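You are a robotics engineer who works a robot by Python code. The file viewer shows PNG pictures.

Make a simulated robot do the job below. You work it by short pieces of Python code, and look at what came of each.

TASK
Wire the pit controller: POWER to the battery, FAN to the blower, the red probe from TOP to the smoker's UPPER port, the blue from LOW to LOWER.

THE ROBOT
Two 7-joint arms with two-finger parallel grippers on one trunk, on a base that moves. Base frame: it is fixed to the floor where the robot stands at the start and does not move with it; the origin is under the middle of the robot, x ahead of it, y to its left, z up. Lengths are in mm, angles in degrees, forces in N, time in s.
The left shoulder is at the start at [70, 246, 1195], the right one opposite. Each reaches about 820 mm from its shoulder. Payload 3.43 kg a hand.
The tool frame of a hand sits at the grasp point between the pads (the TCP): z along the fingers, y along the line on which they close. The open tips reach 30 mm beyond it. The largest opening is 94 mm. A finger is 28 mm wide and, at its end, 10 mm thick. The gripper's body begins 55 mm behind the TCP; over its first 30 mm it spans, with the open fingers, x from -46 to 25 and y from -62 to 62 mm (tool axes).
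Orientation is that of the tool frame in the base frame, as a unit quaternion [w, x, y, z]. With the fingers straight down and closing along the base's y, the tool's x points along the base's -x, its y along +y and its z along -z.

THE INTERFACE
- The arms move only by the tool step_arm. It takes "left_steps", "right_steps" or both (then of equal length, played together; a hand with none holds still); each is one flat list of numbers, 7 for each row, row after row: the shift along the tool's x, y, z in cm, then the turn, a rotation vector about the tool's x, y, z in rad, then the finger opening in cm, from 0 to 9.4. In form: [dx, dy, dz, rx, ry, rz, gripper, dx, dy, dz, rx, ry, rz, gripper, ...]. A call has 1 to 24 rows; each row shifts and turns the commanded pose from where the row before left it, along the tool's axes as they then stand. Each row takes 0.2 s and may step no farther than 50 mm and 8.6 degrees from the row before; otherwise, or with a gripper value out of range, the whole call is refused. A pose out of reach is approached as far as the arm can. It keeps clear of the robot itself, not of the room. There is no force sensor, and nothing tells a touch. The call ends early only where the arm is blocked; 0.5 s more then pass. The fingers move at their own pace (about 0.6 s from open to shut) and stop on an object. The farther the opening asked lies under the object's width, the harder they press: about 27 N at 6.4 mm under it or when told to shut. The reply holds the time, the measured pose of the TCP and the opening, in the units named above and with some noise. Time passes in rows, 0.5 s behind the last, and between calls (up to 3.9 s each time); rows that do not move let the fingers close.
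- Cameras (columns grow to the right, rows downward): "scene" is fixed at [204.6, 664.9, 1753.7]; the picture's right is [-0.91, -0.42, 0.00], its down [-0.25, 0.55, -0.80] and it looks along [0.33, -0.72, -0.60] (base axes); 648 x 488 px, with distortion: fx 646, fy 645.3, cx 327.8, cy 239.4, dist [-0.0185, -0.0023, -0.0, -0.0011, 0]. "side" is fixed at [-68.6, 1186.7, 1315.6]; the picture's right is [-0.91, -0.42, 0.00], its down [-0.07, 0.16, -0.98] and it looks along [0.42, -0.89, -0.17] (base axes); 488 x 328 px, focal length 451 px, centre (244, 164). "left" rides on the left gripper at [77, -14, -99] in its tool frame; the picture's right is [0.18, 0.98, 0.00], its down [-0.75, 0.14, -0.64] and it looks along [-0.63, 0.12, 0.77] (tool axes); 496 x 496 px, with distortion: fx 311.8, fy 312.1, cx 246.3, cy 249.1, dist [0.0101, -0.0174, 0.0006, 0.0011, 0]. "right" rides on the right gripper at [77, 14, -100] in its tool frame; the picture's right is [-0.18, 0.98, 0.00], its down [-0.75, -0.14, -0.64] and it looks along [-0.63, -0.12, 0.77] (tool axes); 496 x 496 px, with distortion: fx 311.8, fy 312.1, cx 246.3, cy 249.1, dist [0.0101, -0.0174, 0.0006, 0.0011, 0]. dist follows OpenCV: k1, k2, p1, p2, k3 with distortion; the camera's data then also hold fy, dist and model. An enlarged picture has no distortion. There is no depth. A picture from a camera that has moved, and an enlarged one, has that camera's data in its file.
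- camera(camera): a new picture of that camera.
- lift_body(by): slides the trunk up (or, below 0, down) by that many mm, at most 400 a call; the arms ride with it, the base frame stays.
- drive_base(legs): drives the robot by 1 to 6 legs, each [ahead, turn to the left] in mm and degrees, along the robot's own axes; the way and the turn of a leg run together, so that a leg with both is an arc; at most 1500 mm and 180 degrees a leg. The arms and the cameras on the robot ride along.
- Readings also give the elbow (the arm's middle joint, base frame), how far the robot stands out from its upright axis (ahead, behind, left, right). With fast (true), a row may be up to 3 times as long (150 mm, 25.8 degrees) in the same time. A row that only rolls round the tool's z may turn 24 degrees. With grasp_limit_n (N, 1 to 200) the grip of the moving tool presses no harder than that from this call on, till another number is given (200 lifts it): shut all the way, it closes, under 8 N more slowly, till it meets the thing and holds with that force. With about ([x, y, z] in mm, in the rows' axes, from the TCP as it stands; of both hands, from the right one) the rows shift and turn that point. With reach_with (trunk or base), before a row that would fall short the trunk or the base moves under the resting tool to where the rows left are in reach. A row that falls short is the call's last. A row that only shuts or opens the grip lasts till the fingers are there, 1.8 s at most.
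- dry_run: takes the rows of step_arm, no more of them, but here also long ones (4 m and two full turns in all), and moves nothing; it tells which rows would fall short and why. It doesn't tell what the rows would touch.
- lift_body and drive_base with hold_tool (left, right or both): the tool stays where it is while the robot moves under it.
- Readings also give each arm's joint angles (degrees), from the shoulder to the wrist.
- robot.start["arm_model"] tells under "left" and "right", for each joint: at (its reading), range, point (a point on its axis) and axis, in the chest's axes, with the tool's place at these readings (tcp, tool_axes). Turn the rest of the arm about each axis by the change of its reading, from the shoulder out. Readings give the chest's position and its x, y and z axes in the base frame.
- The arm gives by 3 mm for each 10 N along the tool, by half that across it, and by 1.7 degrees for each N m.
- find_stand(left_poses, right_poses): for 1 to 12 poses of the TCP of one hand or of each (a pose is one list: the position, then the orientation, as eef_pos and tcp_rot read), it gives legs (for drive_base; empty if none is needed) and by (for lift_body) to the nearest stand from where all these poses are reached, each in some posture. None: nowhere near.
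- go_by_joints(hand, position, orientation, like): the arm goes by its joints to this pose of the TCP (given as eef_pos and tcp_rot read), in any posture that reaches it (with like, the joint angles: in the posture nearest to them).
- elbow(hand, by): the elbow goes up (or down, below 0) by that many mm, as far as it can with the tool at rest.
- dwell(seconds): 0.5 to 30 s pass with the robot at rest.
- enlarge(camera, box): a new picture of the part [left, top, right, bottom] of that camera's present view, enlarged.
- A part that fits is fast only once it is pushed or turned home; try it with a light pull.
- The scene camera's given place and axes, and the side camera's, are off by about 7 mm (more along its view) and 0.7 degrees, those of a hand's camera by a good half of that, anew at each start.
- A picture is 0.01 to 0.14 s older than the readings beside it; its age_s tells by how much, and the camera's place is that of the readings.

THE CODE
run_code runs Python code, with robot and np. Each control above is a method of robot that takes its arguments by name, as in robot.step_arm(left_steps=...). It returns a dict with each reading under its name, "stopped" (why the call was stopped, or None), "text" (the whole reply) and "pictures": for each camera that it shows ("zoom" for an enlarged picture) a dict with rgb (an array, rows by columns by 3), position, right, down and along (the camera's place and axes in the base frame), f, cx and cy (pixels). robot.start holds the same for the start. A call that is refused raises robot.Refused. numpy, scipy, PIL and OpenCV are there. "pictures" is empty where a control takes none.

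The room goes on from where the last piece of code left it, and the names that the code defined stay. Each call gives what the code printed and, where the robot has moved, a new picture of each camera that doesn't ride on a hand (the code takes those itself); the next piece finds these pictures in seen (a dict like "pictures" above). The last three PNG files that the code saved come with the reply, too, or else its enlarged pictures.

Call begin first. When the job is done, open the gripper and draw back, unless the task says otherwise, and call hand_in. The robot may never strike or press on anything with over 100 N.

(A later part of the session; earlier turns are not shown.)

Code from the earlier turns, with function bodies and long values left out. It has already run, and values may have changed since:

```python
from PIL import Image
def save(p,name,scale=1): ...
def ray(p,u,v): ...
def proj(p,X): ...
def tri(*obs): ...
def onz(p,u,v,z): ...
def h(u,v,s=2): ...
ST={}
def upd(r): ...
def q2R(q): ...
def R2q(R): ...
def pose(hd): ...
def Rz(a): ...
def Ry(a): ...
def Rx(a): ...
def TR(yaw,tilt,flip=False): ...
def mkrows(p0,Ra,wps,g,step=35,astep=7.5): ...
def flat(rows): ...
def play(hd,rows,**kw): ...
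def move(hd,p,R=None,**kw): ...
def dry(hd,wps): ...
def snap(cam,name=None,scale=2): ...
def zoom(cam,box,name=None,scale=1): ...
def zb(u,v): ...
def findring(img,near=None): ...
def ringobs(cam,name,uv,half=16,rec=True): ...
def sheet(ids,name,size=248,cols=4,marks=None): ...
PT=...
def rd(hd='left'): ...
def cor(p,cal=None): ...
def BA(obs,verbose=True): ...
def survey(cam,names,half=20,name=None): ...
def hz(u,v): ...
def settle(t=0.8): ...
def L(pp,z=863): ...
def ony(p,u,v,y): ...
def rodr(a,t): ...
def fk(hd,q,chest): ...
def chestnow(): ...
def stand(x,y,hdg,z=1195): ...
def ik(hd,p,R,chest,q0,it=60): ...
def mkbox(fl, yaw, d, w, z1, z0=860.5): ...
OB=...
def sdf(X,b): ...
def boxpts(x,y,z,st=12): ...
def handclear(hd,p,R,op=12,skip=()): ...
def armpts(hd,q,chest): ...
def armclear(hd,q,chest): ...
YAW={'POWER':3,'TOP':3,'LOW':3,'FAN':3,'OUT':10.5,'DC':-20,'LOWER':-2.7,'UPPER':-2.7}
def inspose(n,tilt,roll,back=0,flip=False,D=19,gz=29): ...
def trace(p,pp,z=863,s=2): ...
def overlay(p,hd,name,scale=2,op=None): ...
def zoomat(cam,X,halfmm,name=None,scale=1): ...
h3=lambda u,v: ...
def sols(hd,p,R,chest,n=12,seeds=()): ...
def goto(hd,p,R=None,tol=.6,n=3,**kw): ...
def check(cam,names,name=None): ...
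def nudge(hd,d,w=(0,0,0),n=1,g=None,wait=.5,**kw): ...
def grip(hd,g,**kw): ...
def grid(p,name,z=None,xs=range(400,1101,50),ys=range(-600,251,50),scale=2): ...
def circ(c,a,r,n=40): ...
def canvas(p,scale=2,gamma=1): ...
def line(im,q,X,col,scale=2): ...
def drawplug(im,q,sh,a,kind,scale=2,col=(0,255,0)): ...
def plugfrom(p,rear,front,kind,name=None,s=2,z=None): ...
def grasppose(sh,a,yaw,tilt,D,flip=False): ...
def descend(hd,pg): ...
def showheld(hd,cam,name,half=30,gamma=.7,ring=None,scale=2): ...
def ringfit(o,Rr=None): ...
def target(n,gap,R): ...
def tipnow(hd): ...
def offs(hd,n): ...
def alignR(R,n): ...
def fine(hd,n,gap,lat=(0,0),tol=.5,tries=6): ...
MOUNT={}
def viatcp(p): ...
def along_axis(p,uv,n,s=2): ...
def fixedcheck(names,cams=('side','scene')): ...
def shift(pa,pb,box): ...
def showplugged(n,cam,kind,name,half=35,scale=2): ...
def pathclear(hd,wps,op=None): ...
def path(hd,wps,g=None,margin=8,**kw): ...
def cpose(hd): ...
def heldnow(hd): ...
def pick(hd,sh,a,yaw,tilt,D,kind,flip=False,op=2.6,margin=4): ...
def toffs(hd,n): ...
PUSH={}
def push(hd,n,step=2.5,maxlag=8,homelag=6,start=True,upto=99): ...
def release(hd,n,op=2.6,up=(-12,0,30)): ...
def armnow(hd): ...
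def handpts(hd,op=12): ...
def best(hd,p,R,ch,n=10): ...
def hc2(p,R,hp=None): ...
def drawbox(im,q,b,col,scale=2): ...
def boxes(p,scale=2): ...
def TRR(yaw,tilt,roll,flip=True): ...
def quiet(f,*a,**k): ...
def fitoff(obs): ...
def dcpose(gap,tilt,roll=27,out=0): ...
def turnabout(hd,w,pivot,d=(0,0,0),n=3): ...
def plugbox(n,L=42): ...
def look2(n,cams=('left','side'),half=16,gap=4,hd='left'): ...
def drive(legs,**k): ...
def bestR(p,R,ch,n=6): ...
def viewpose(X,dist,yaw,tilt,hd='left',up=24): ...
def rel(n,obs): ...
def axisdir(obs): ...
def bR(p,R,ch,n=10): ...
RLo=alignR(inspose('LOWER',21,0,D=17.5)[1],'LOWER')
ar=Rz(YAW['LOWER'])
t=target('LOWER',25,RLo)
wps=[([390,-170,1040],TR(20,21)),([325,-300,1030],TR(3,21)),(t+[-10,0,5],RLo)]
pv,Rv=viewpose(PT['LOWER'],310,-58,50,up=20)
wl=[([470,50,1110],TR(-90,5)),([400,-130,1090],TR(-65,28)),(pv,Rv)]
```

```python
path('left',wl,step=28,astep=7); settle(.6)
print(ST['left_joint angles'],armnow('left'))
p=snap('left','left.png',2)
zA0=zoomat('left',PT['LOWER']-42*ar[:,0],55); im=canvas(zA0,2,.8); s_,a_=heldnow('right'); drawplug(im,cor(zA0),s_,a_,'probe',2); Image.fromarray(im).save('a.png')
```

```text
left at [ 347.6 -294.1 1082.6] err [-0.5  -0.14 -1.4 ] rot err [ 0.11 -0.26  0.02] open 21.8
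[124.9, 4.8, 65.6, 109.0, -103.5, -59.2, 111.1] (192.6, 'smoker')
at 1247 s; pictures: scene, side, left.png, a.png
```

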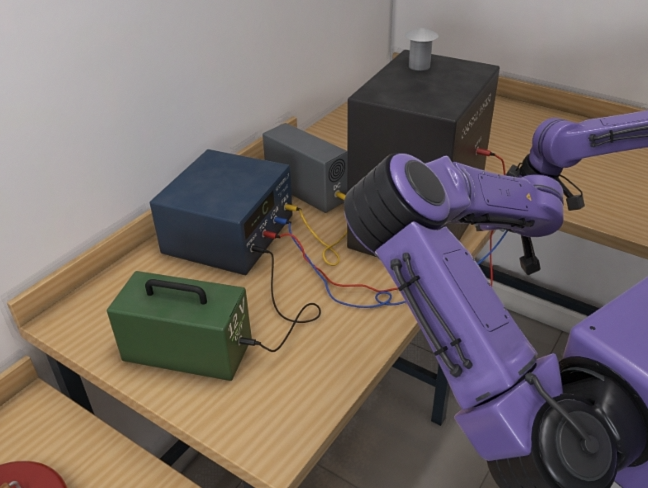

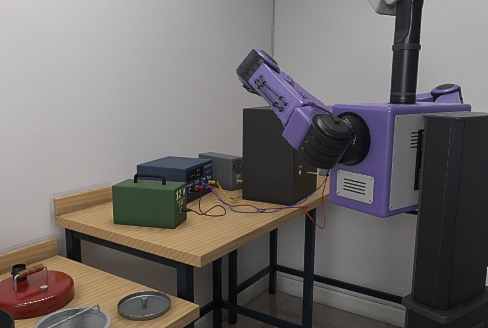

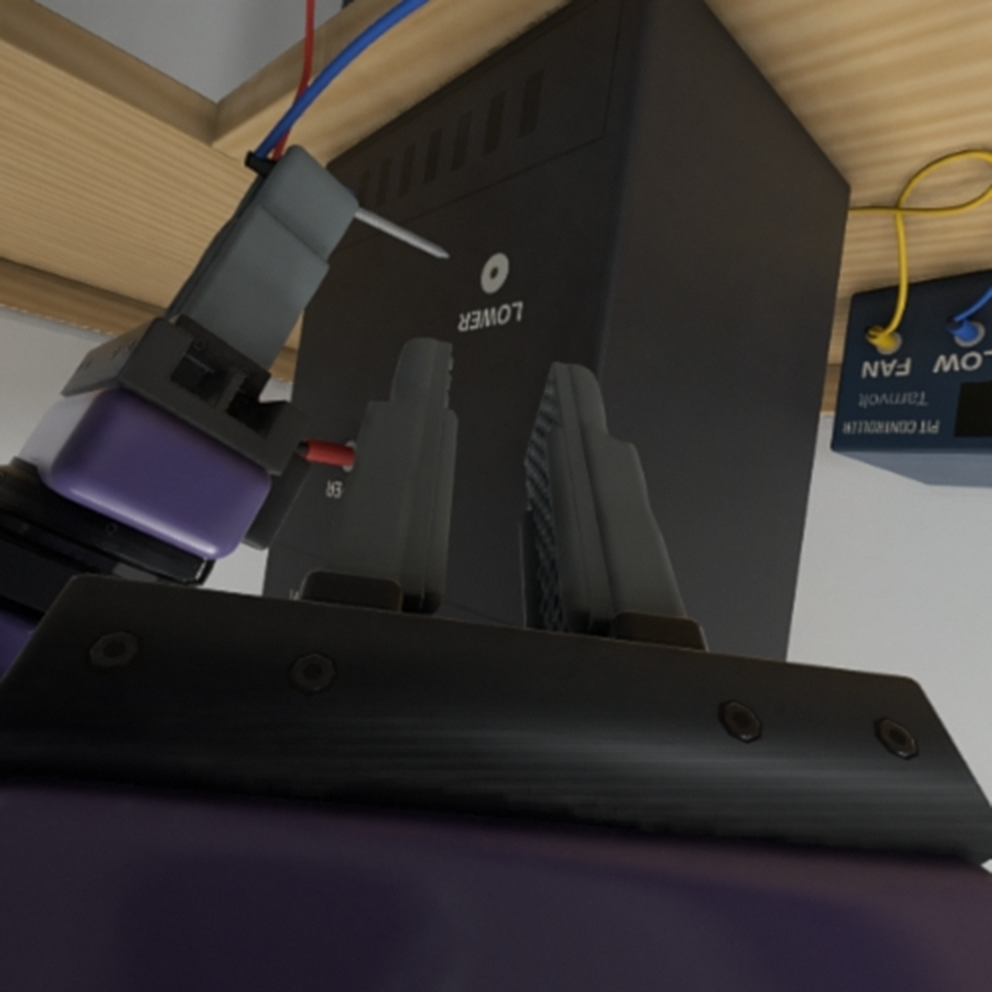

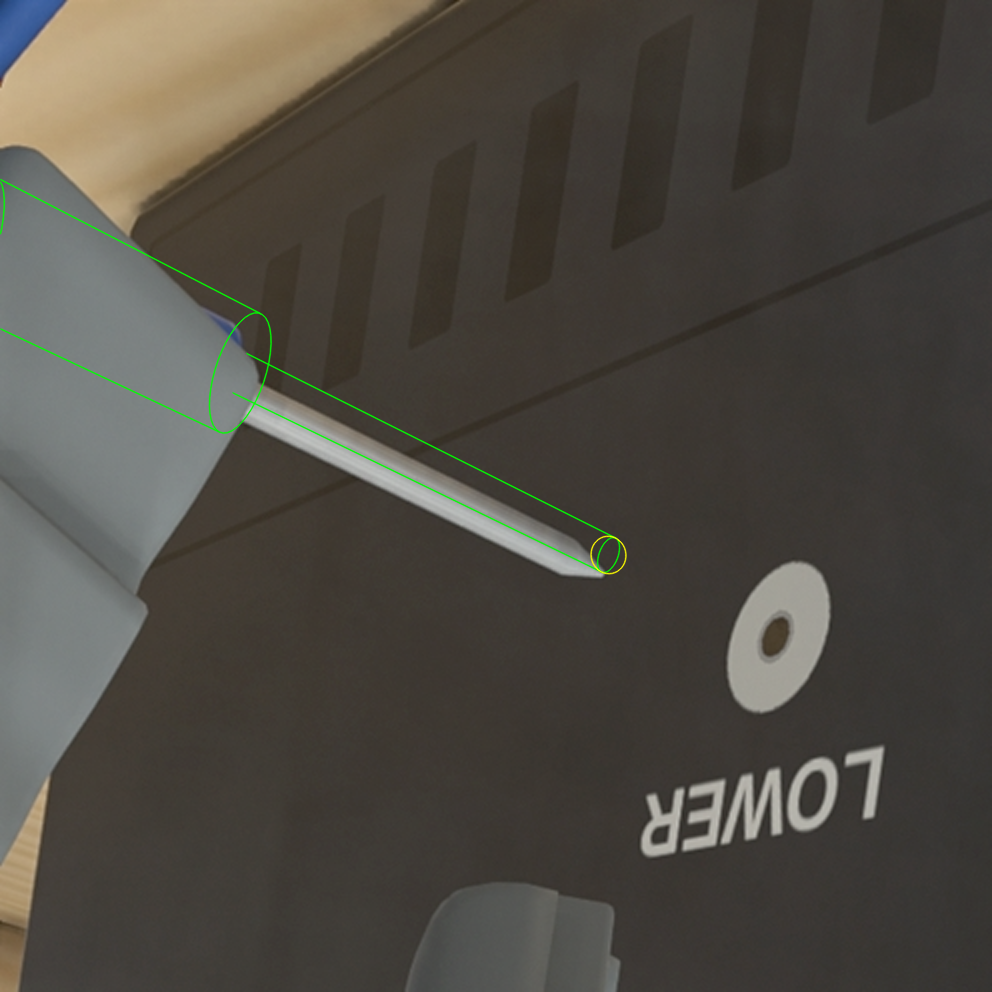

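```python
nudge('right',ar@[17,0,-2.5],n=3)
print(toffs('right','LOWER'),offs('right','LOWER'))
zA=zoomat('left',PT['LOWER']-8*ar[:,0],22); Image.fromarray(canvas(zA,2,.8)).save('a.png')
pv2,Rv2=viewpose(PT['LOWER'],300,-82,50,up=20); pv2=pv2+[-20,0,0]; print(pv2,pathclear('left',[(pv2,Rv2)]))
move('left',pv2,Rv2,step=20,astep=6); settle(.6); print(armnow('left'))
zB=zoomat('left',PT['LOWER']-8*ar[:,0],22); Image.fromarray(canvas(zB,2,.8)).save('b.png')
zS=zoomat('side',PT['LOWER']-20*ar[:,0],45); Image.fromarray(canvas(zS,2,.8)).save('c.png')
```

```text
[-7.03 -1.37 -1.19] [-8.17 -0.45 -1.39]
[ 393.75 -278.   1080.52] {'finger': (57.9, 'smoker'), 'body': (104.2, 'smoker'), 'neck': (152.0, 'smoker'), 'cam': (217.7, 'smoker'), 'wrist': (185.9, 'smoker')}
left at [ 395.  -278.4 1081.6] err [ 1.25 -0.4   1.08] rot err [0.03 0.03 0.13] open 21.8
(169.8, 'smoker')
at 1251 s; pictures: scene, side, a.png, b.png, c.png
```

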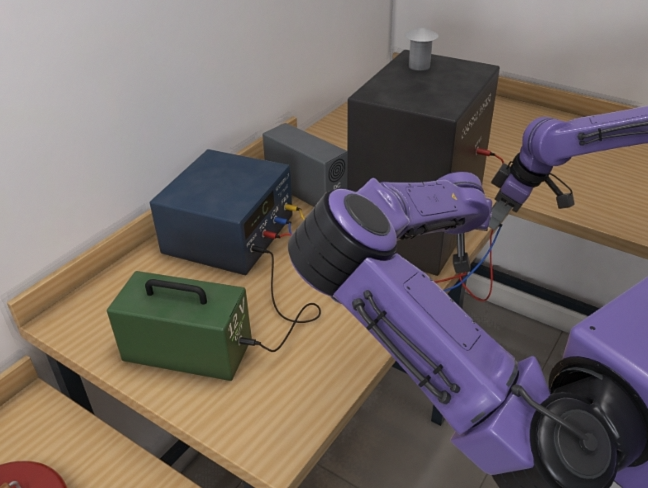

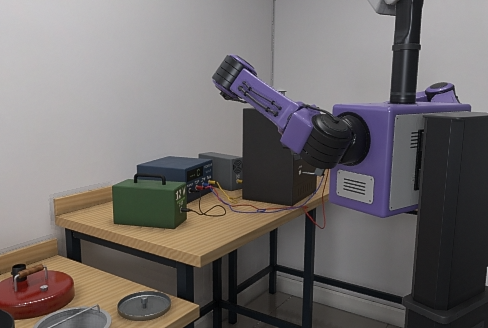

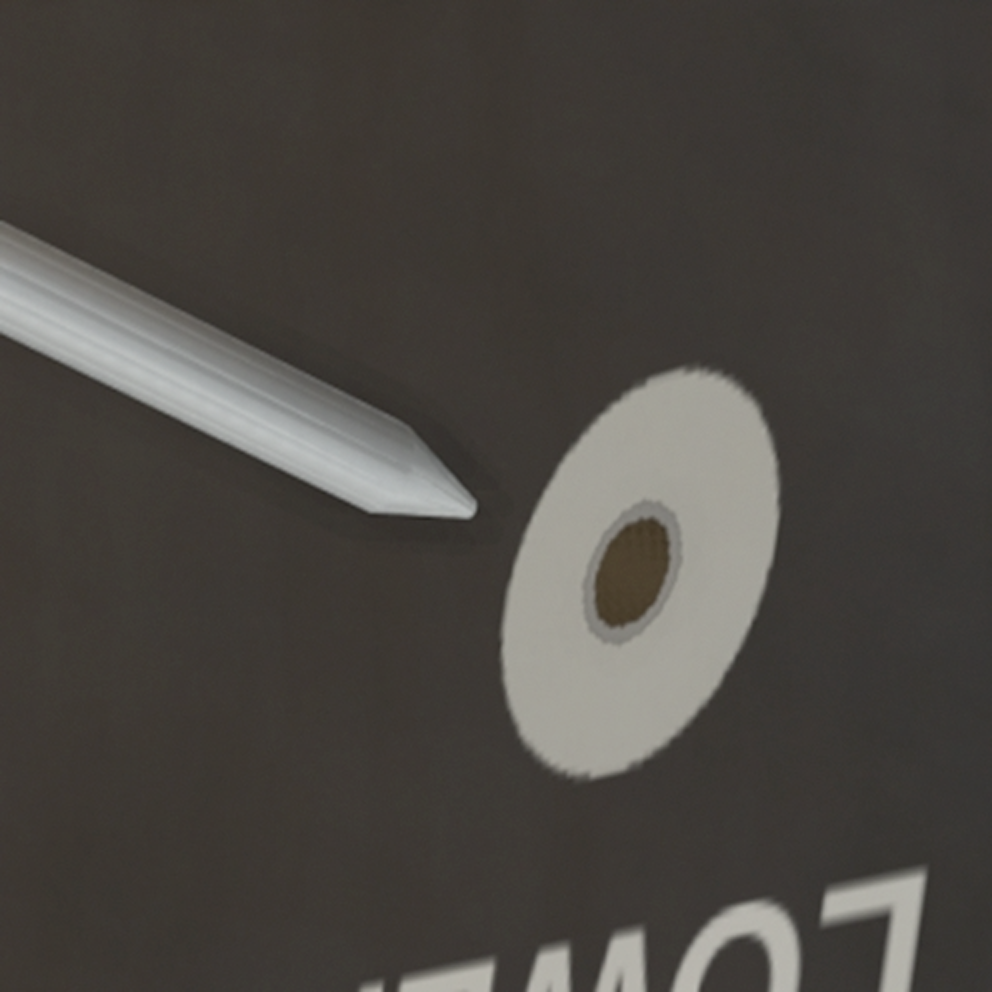

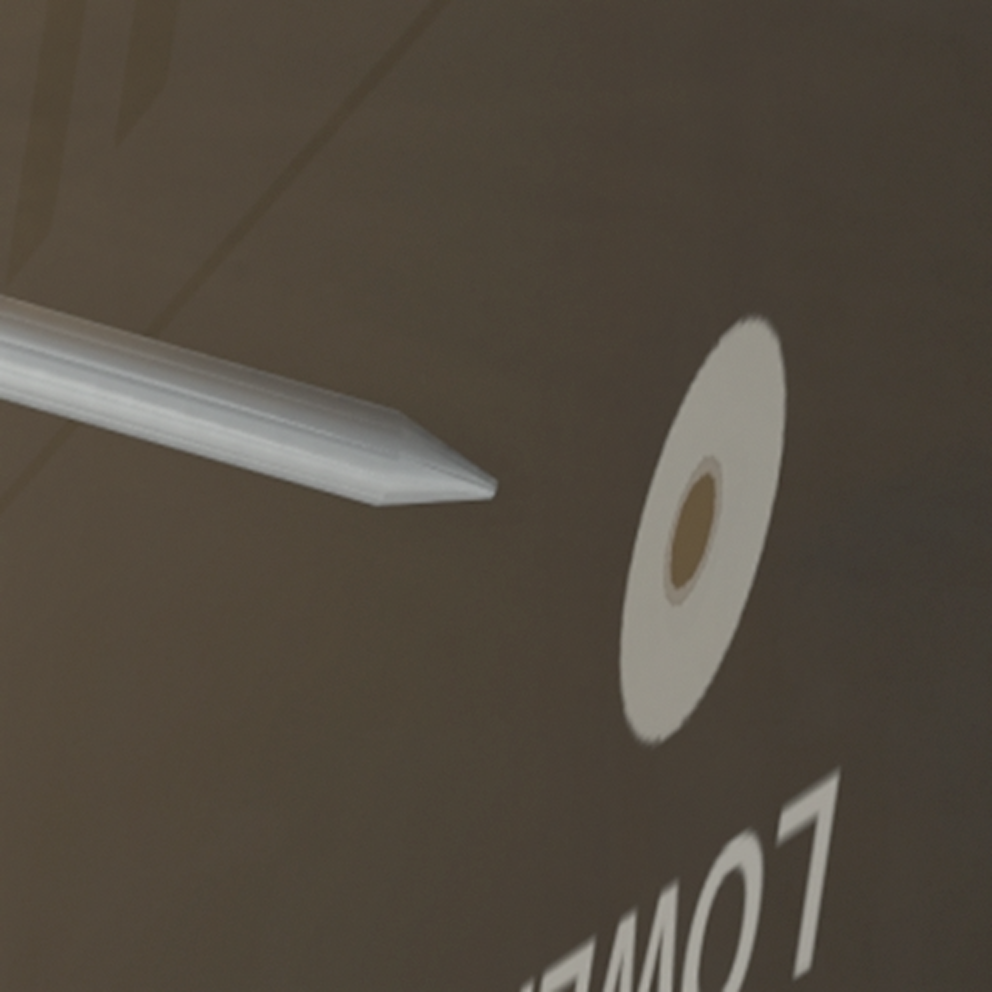

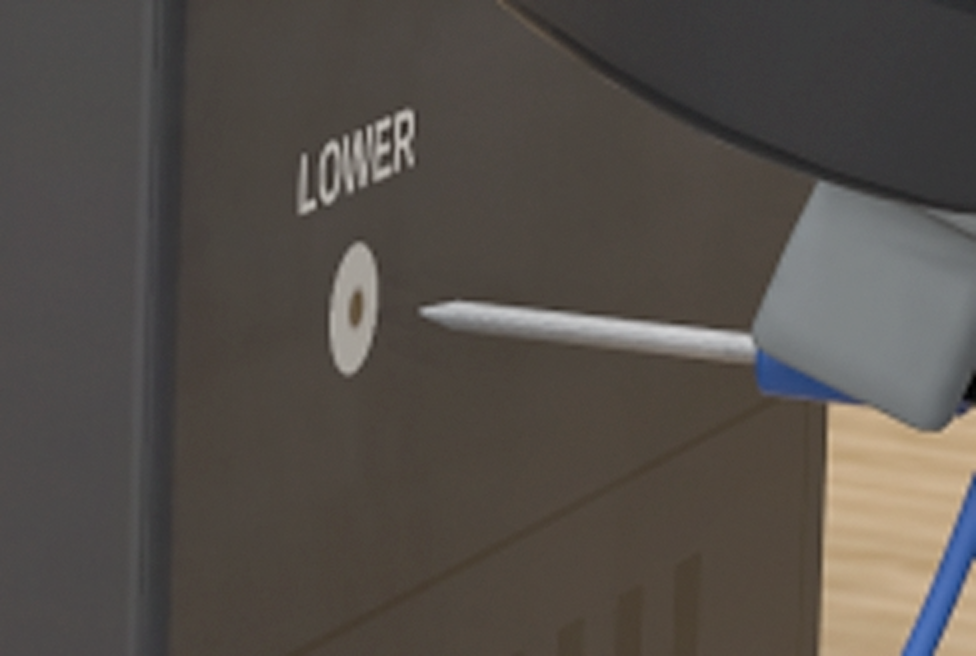

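```python
rel('LOWER',[(zA,(475,511),(632,572),1),(zB,(496,489),(693,531),1)])
e=rel('LOWER',[(zA,(475,511),(632,572),1),(zB,(496,489),(693,531),1),(zS,(418,312),(357,308),.4)])
N=axisdir([(zA,(0,276),(475,511)),(zB,(0,347),(496,489)),(zS,(750,349),(418,312))])
print(N@ar,np.degrees(N@ar[:,0]))
nudge('right',ar@[-e[0]-2.5,-e[1],-e[2]],n=2)
print(toffs('right','LOWER'),offs('right','LOWER'))
zB=zoomat('left',PT['LOWER']-4*ar[:,0],16); Image.fromarray(canvas(zB,2,.8)).save('b.png')
```

```text
tip-hole [-9.41  0.09  0.66] res [-0.    0.01 -0.03  0.   -0.01  0.03]
tip-hole [-9.28 -0.1   0.56] res [-0.01  0.01 -0.05  0.07  0.01  0.01 -0.15 -0.06  0.09]
[[-0.01 -0.43  0.9 ]
 [-0.   -0.37  0.93]
 [-0.01 -0.21  0.98]] [-0.32 -0.2  -0.46]
[ 1.7  -0.75 -3.25] [-1.52  1.   -2.33]
at 1252 s; pictures: scene, side, b.png
```

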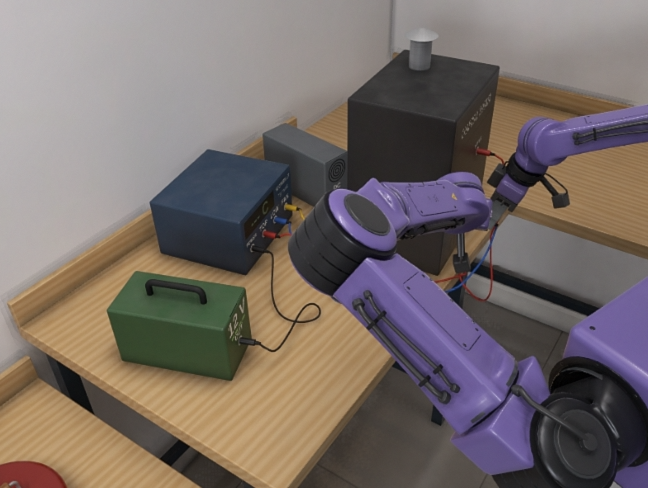

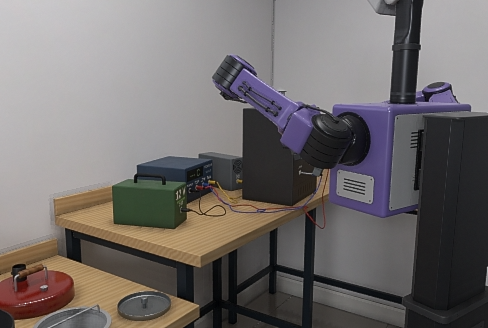

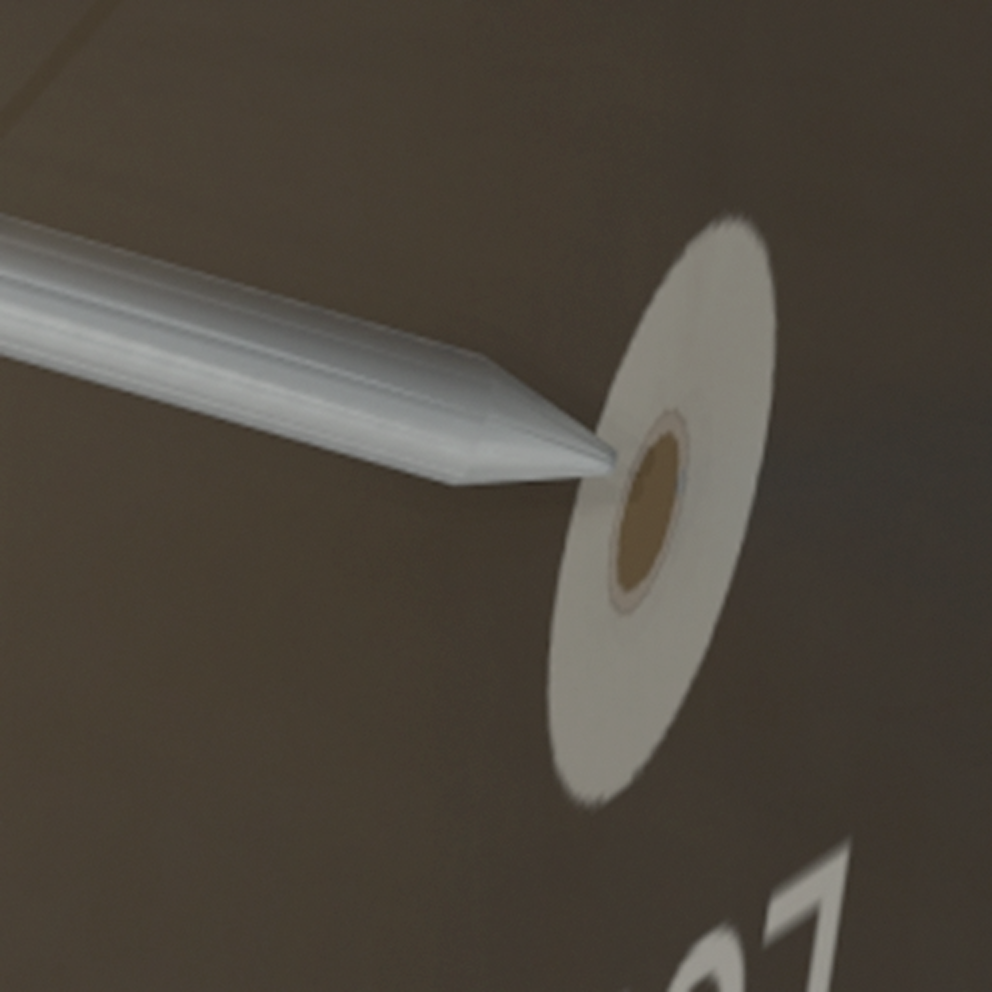

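```python
nudge('right',[0,0,1.1])
print(toffs('right','LOWER'),offs('right','LOWER'))
zB=zoomat('left',PT['LOWER']-4*ar[:,0],16); Image.fromarray(canvas(zB,2,.8)).save('b.png')
```

```text
[ 0.52  0.79 -2.95] [-0.09  0.27 -1.67]
at 1253 s; pictures: scene, side, b.png
```

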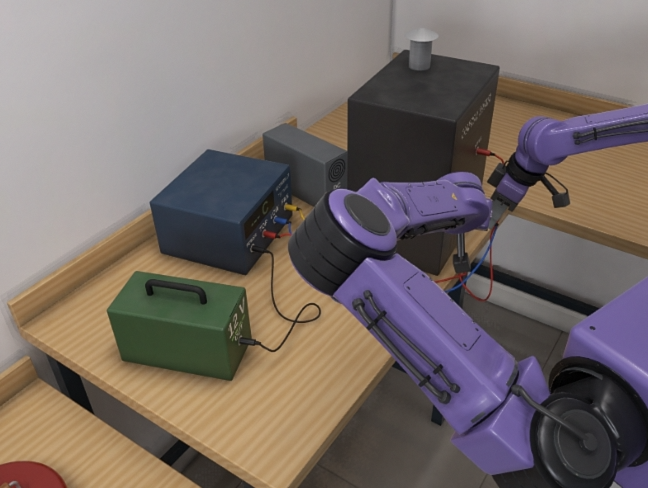

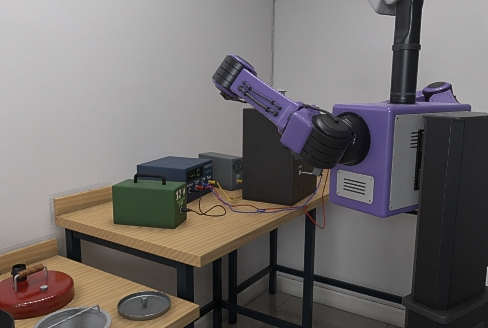

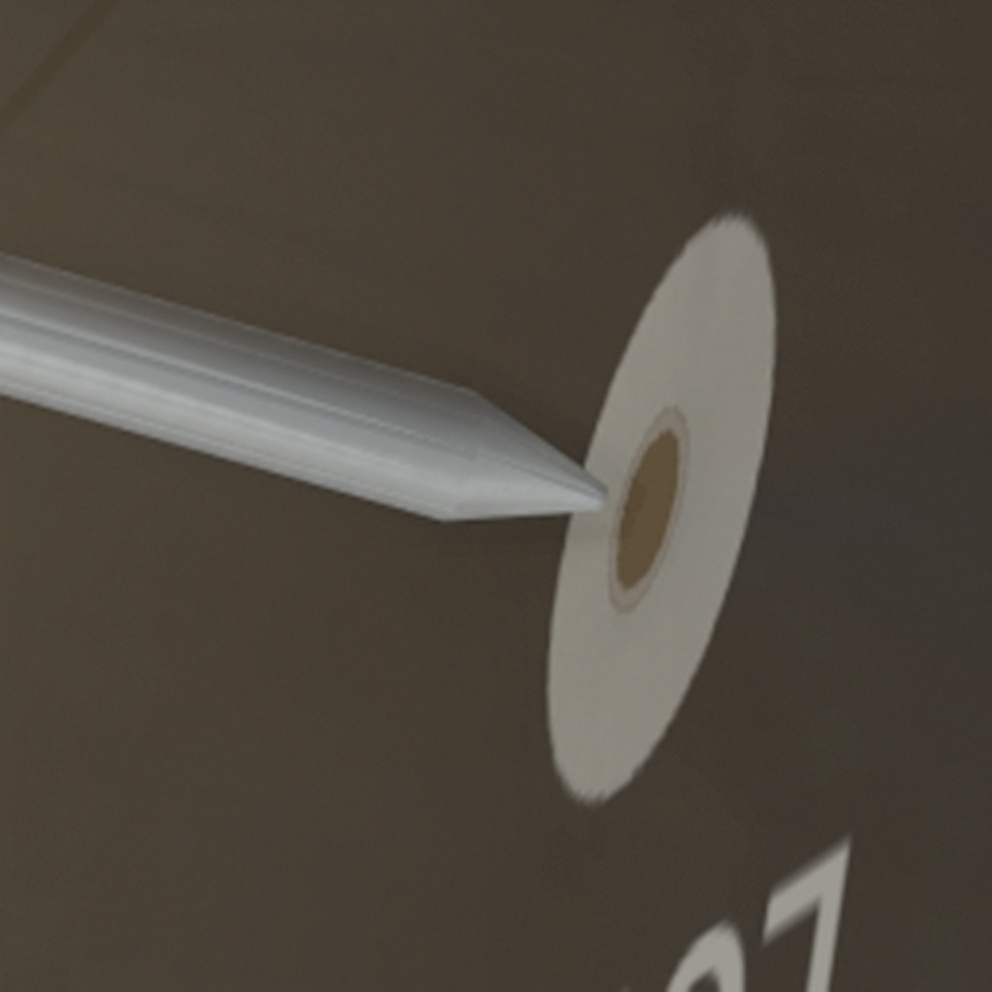

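```python
push('right','LOWER',step=2.5,maxlag=4.5,homelag=4.5,upto=9)
if PUSH['lag']<3: push('right','LOWER',step=3.5,maxlag=4.5,homelag=4.5,upto=23,start=False)
zB=zoomat('left',PT['LOWER']-18*ar[:,0],35); Image.fromarray(canvas(zB,2,.8)).save('b.png')
print(armnow('right'))
```

```text
cmd 2.7 depth 2.7 lag 0.0 [ 2.69 -0.48 -1.24] [ 2.67  1.27 -0.36] 10.5
cmd 5.2 depth 5.3 lag -0.0 [ 6.13 -0.64 -1.84] [ 4.4   0.87 -0.28] 10.5
cmd 7.7 depth 6.2 lag 1.5 [ 6.31  0.16 -1.76] [ 6.09  0.56 -1.58] 10.5
cmd 10.2 depth 8.7 lag 1.6 [ 9.39  0.46 -1.99] [ 7.94  1.34 -1.25] 10.5
cmd 12.7 depth 11.3 lag 1.5 [12.17 -0.47 -2.5 ] [10.34  0.11 -1.77] 10.5
cmd 16.2 depth 15.4 lag 0.8 [15.38 -0.15 -2.46] [15.38  0.31 -1.18] 10.5
cmd 19.7 depth 19.6 lag 0.1 [20.7   0.06 -1.85] [18.6   0.21 -0.15] 10.5
cmd 23.2 depth 21.5 lag 1.7 [22.14 -0.95 -2.54] [20.89 -0.09 -0.83] 10.5
cmd 26.7 depth 25.6 lag 1.1 [26.22 -0.44 -2.24] [25.04  0.03 -0.63] 10.5
(58.2, 'smoker')
at 1263 s; pictures: scene, side, b.png
```

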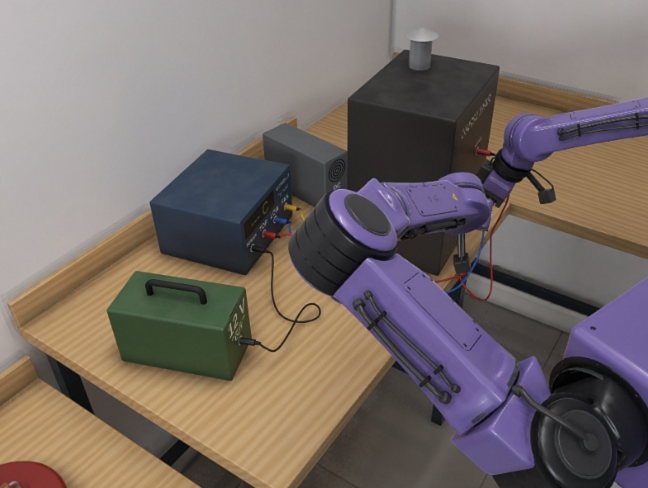

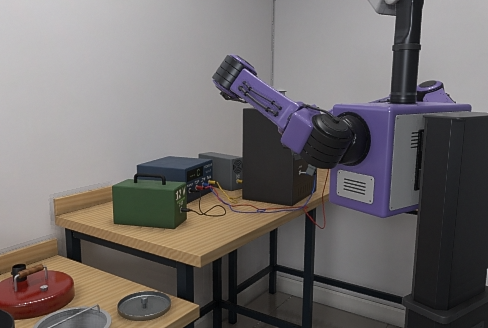

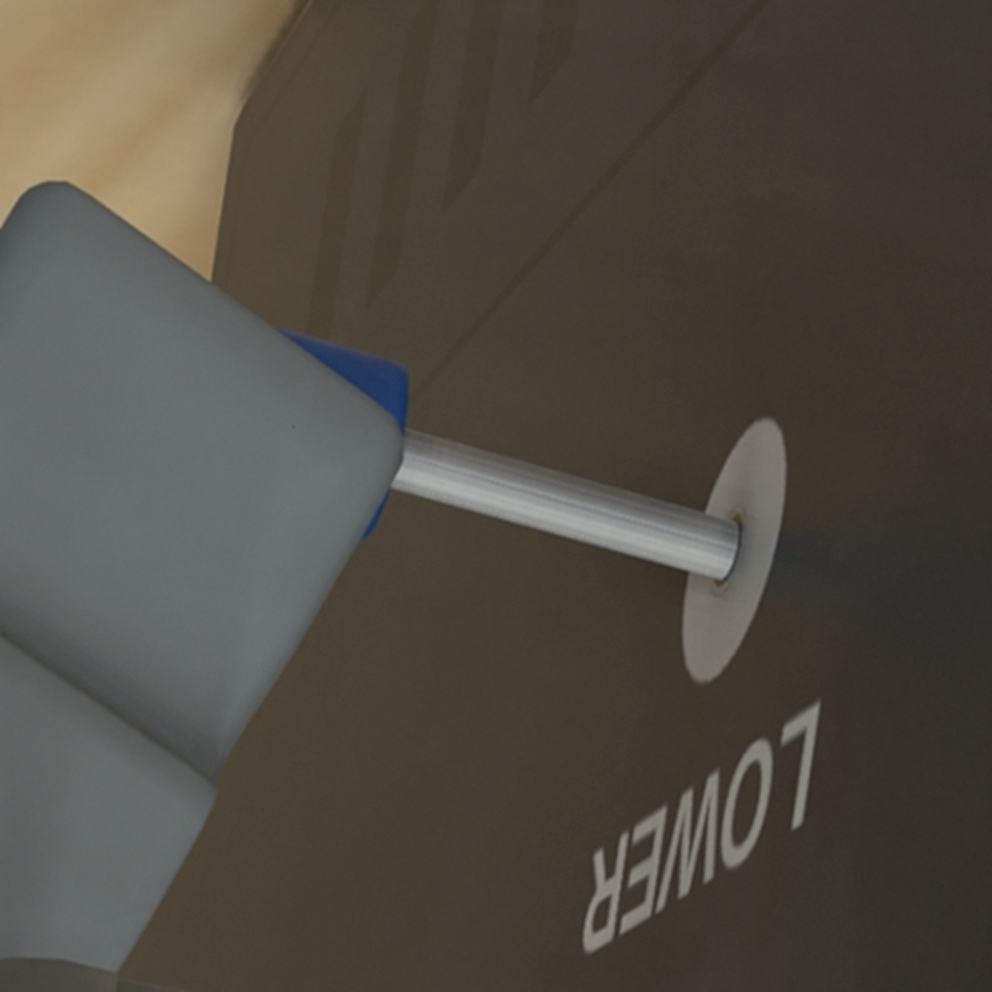

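```python
push('right','LOWER',step=2.8,maxlag=6.5,homelag=6.5,upto=41,start=False)
zB=zoomat('left',PT['LOWER']-18*ar[:,0],35); Image.fromarray(canvas(zB,2,.8)).save('b.png')
print(armnow('right'),hc2(*pose('right'),handpts('right',11)))
```

```text
cmd 29.5 depth 27.8 lag 1.7 [28.65 -1.27 -2.44] [27.04  0.95 -0.27] 10.5
cmd 32.3 depth 29.4 lag 2.9 [30.05 -1.2  -1.24] [28.77  0.31  0.14] 10.5
cmd 35.1 depth 30.8 lag 4.4 [31.34 -1.03 -2.65] [30.19  0.24 -1.38] 10.5
cmd 37.9 depth 33.6 lag 4.3 [33.82 -1.54 -2.09] [33.41  0.04 -1.79] 10.5
cmd 40.7 depth 35.6 lag 5.1 [36.43 -1.72 -2.63] [34.79  1.37 -1.61] 10.5
cmd 43.5 depth 37.4 lag 6.1 [37.46 -0.27 -2.43] [37.43 -0.35 -0.77] 10.5
cmd 46.3 depth 41.2 lag 5.2 [41.   -0.99 -3.03] [41.33  1.13 -1.97] 10.5
(42.3, 'smoker') {'finger': (12.5, 'smoker'), 'body': (13.5, 'smoker'), 'neck': (40.9, 'smoker'), 'cam': (117.1, 'smoker'), 'wrist': (52.7, 'smoker')}
at 1271 s; pictures: scene, side, b.png
```

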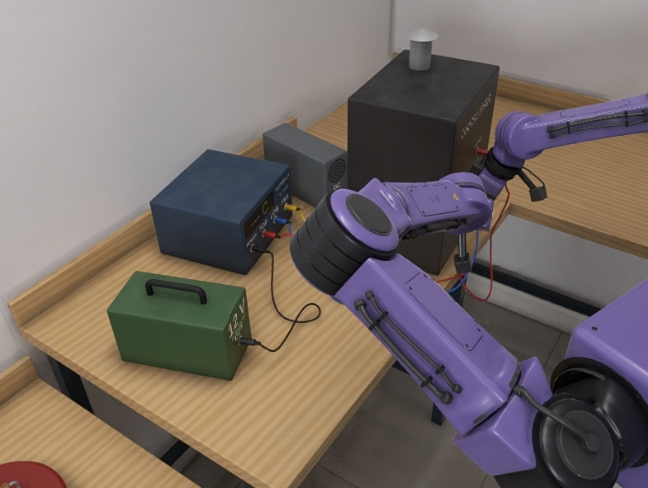

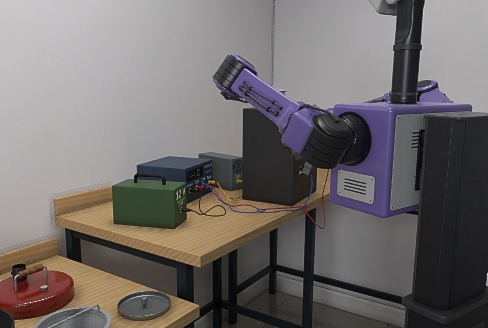

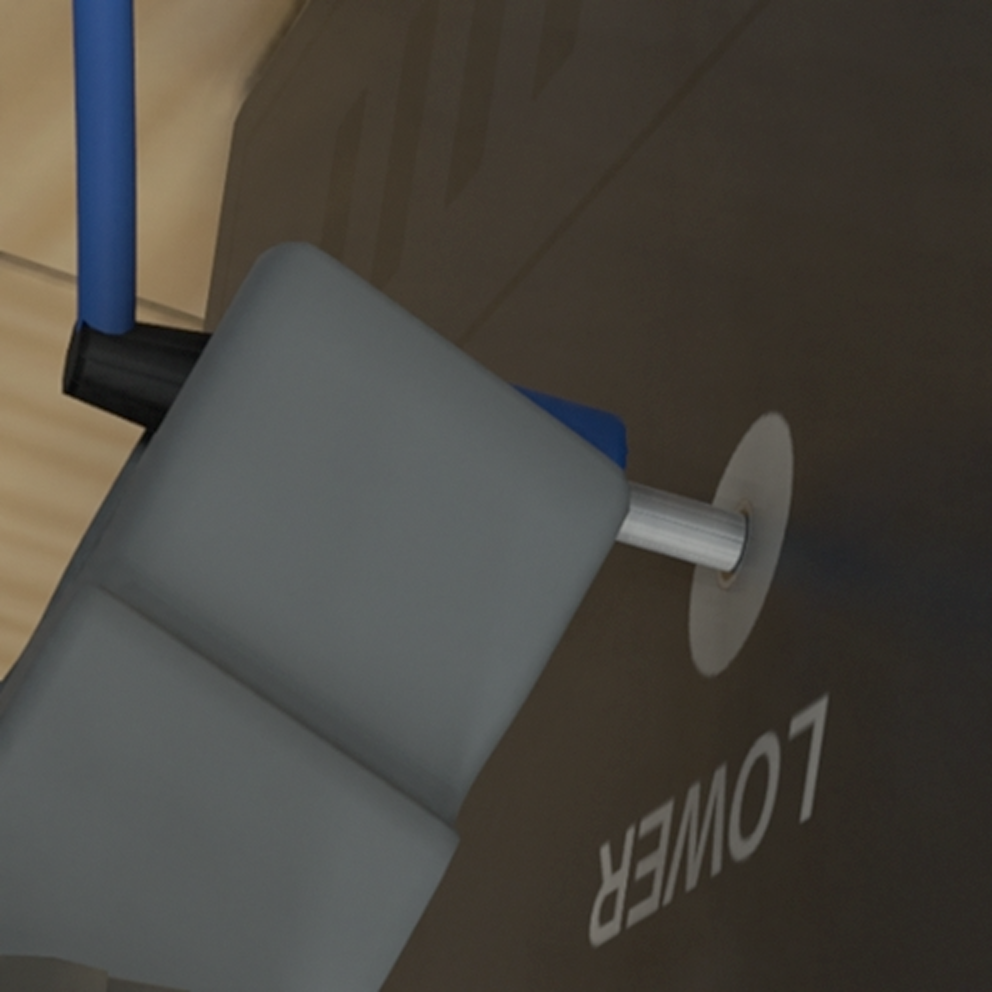

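```python
push('right','LOWER',step=2.2,maxlag=7.5,homelag=7,upto=49.8,start=False)
zB=zoomat('left',PT['LOWER']-18*ar[:,0],35); Image.fromarray(canvas(zB,2,.8)).save('b.png')
print(armnow('right'),hc2(*pose('right'),handpts('right',11)))
```

```text
cmd 48.5 depth 42.6 lag 5.9 [43.12 -1.88 -2.3 ] [42.15  0.78 -1.23] 10.5
cmd 50.7 depth 45.6 lag 5.1 [46.08 -1.11 -2.89] [45.08  1.43 -1.97] 10.5
cmd 52.9 depth 48.2 lag 4.7 [49.43 -2.04 -2.29] [46.94  0.8  -2.14] 10.5
cmd 55.1 depth 50.1 lag 5.1 [50.   -1.08 -2.23] [50.1   0.3  -0.43] 10.5
(33.1, 'smoker') {'finger': (3.5, 'smoker'), 'body': (4.5, 'smoker'), 'neck': (31.9, 'smoker'), 'cam': (108.1, 'smoker'), 'wrist': (43.7, 'smoker')}
at 1276 s; pictures: scene, side, b.png
```

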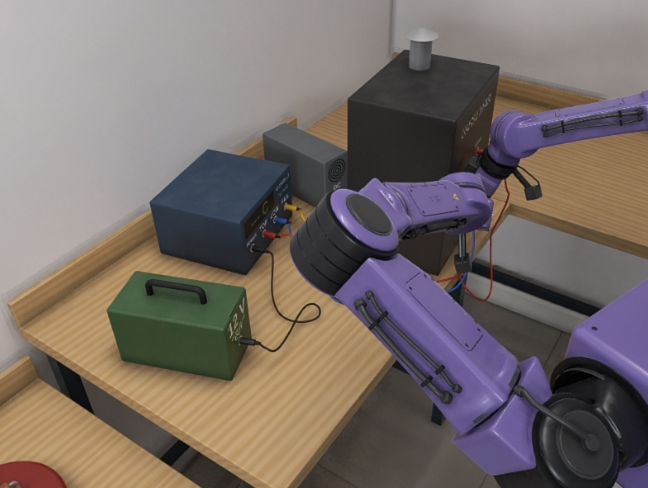

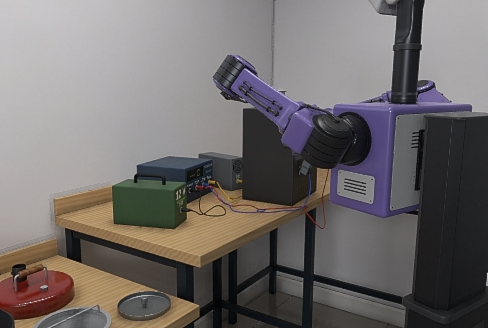

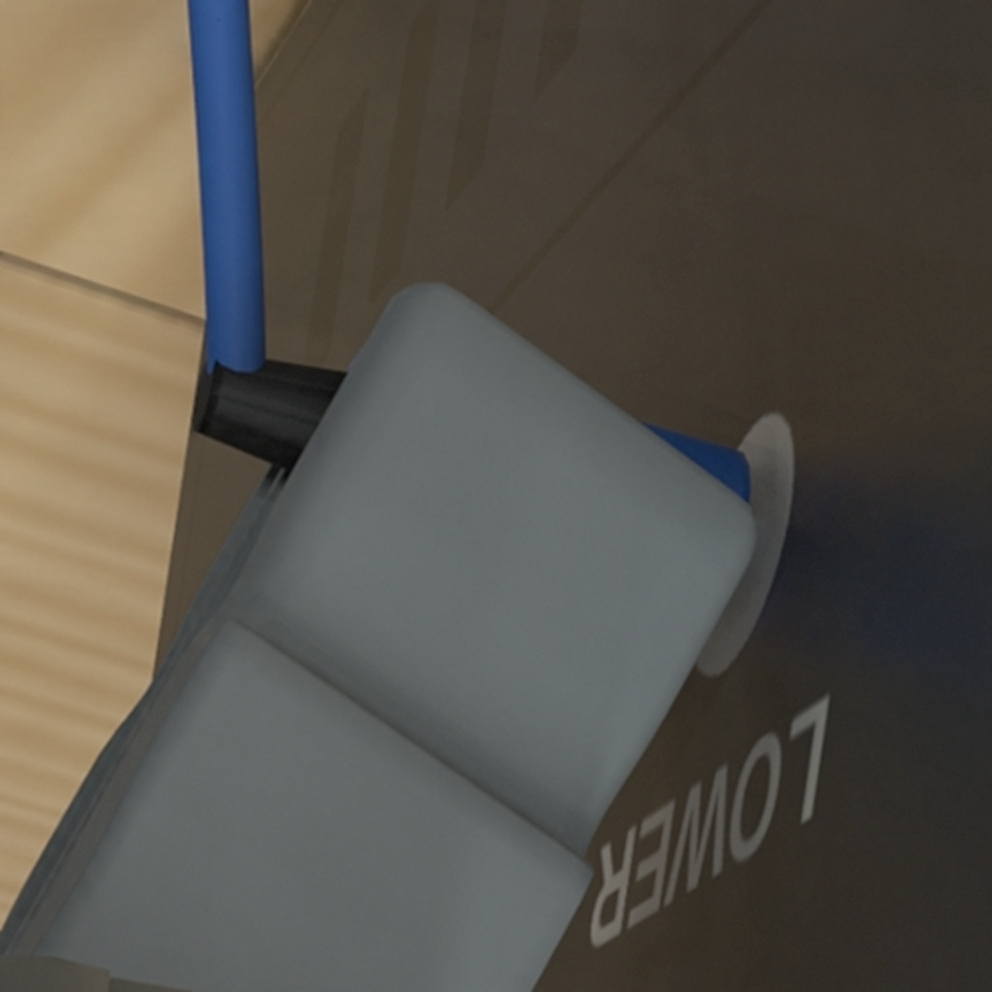

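```python
nudge('right',ar@[2.0,0,0]); print(toffs('right','LOWER'),offs('right','LOWER'))
zB=zoomat('left',PT['LOWER']-18*ar[:,0],35); Image.fromarray(canvas(zB,2,.8)).save('b.png')
nudge('right',ar@[1.4,0,0]); print(toffs('right','LOWER'),offs('right','LOWER'))
zB=zoomat('left',PT['LOWER']-18*ar[:,0],35); Image.fromarray(canvas(zB,2,.8)).save('c.png')
```

```text
[52.6  -1.75 -2.25] [50.86 -0.11 -1.38]
[52.6  -1.71 -2.38] [51.11  0.1  -0.82]
at 1278 s; pictures: scene, side, b.png, c.png
```

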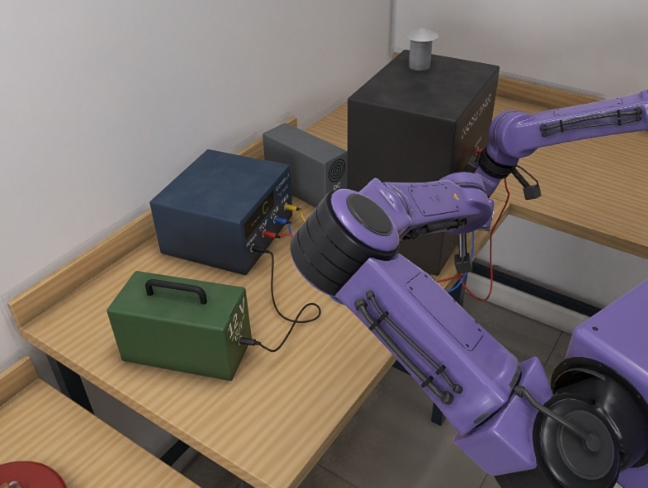

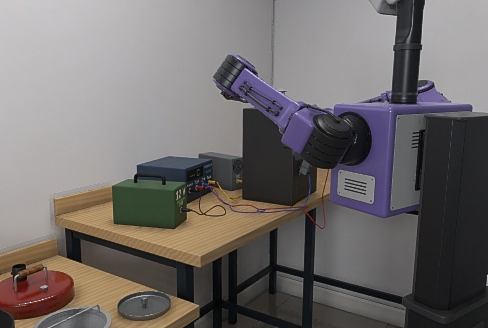

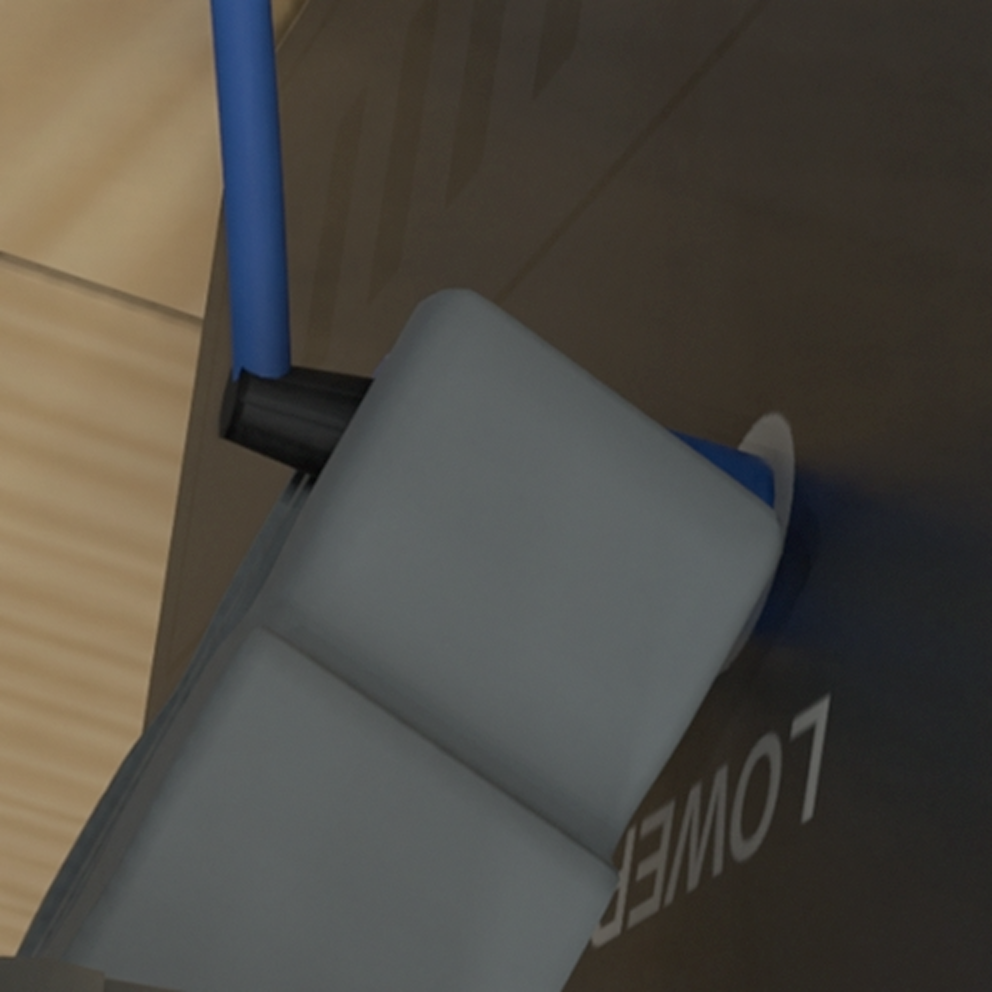

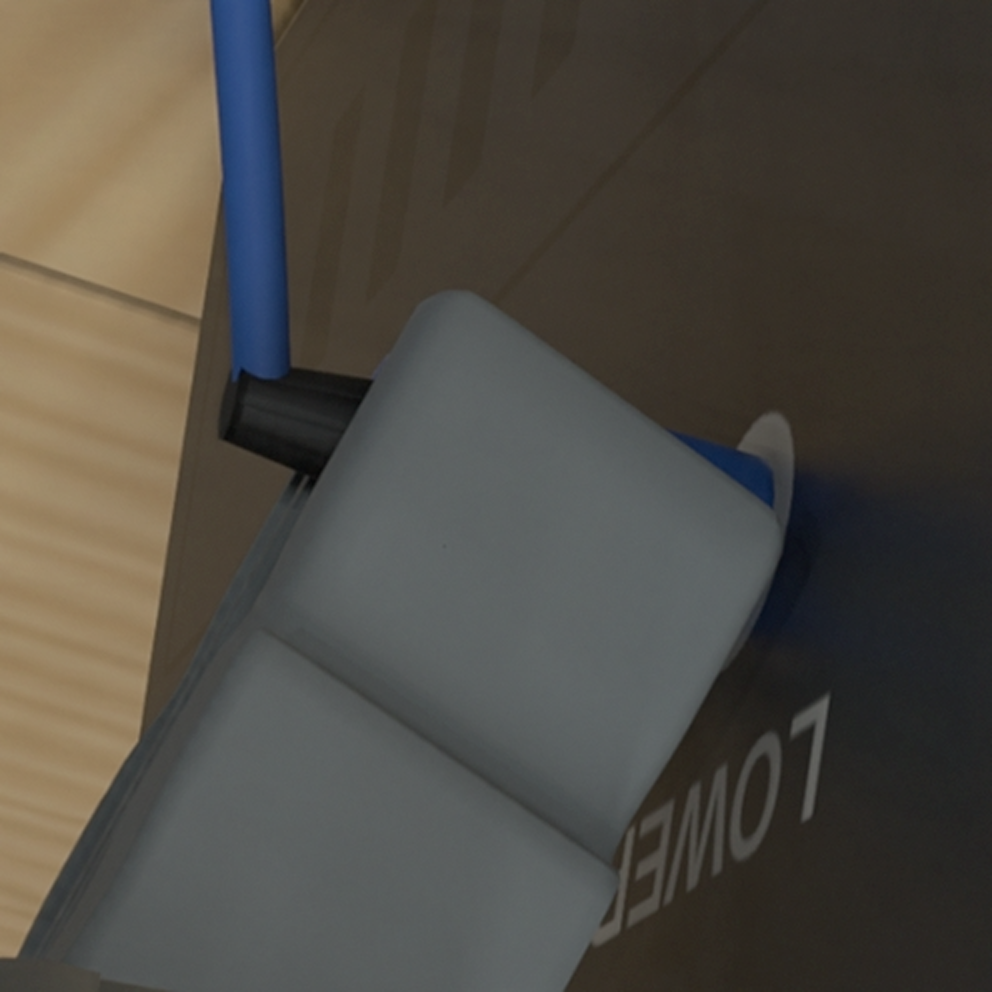

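```python
nudge('right',ar@[-5.2,0,0],n=2); print(toffs('right','LOWER'),offs('right','LOWER'))
grip('right',2.4)
P_,R_=pose('right')
nudge('right',-R_[:,2]*25-ar[:,0]*4,n=4)
nudge('right',-R_[:,2]*35-ar[:,0]*35,n=4)
OB['plugLOWER']=plugbox('LOWER')
zB=zoomat('left',PT['LOWER']-15*ar[:,0],35); Image.fromarray(canvas(zB,2,.8)).save('b.png')
p=snap('left','left.png',2); p=snap('right','right.png',2)
```

```text
[52.66 -1.75 -1.89] [52.08  0.23 -0.68]
opening 24.3 [ 413.9 -426.1 1003.9]
at 1284 s; pictures: scene, side, b.png, left.png, right.png
```

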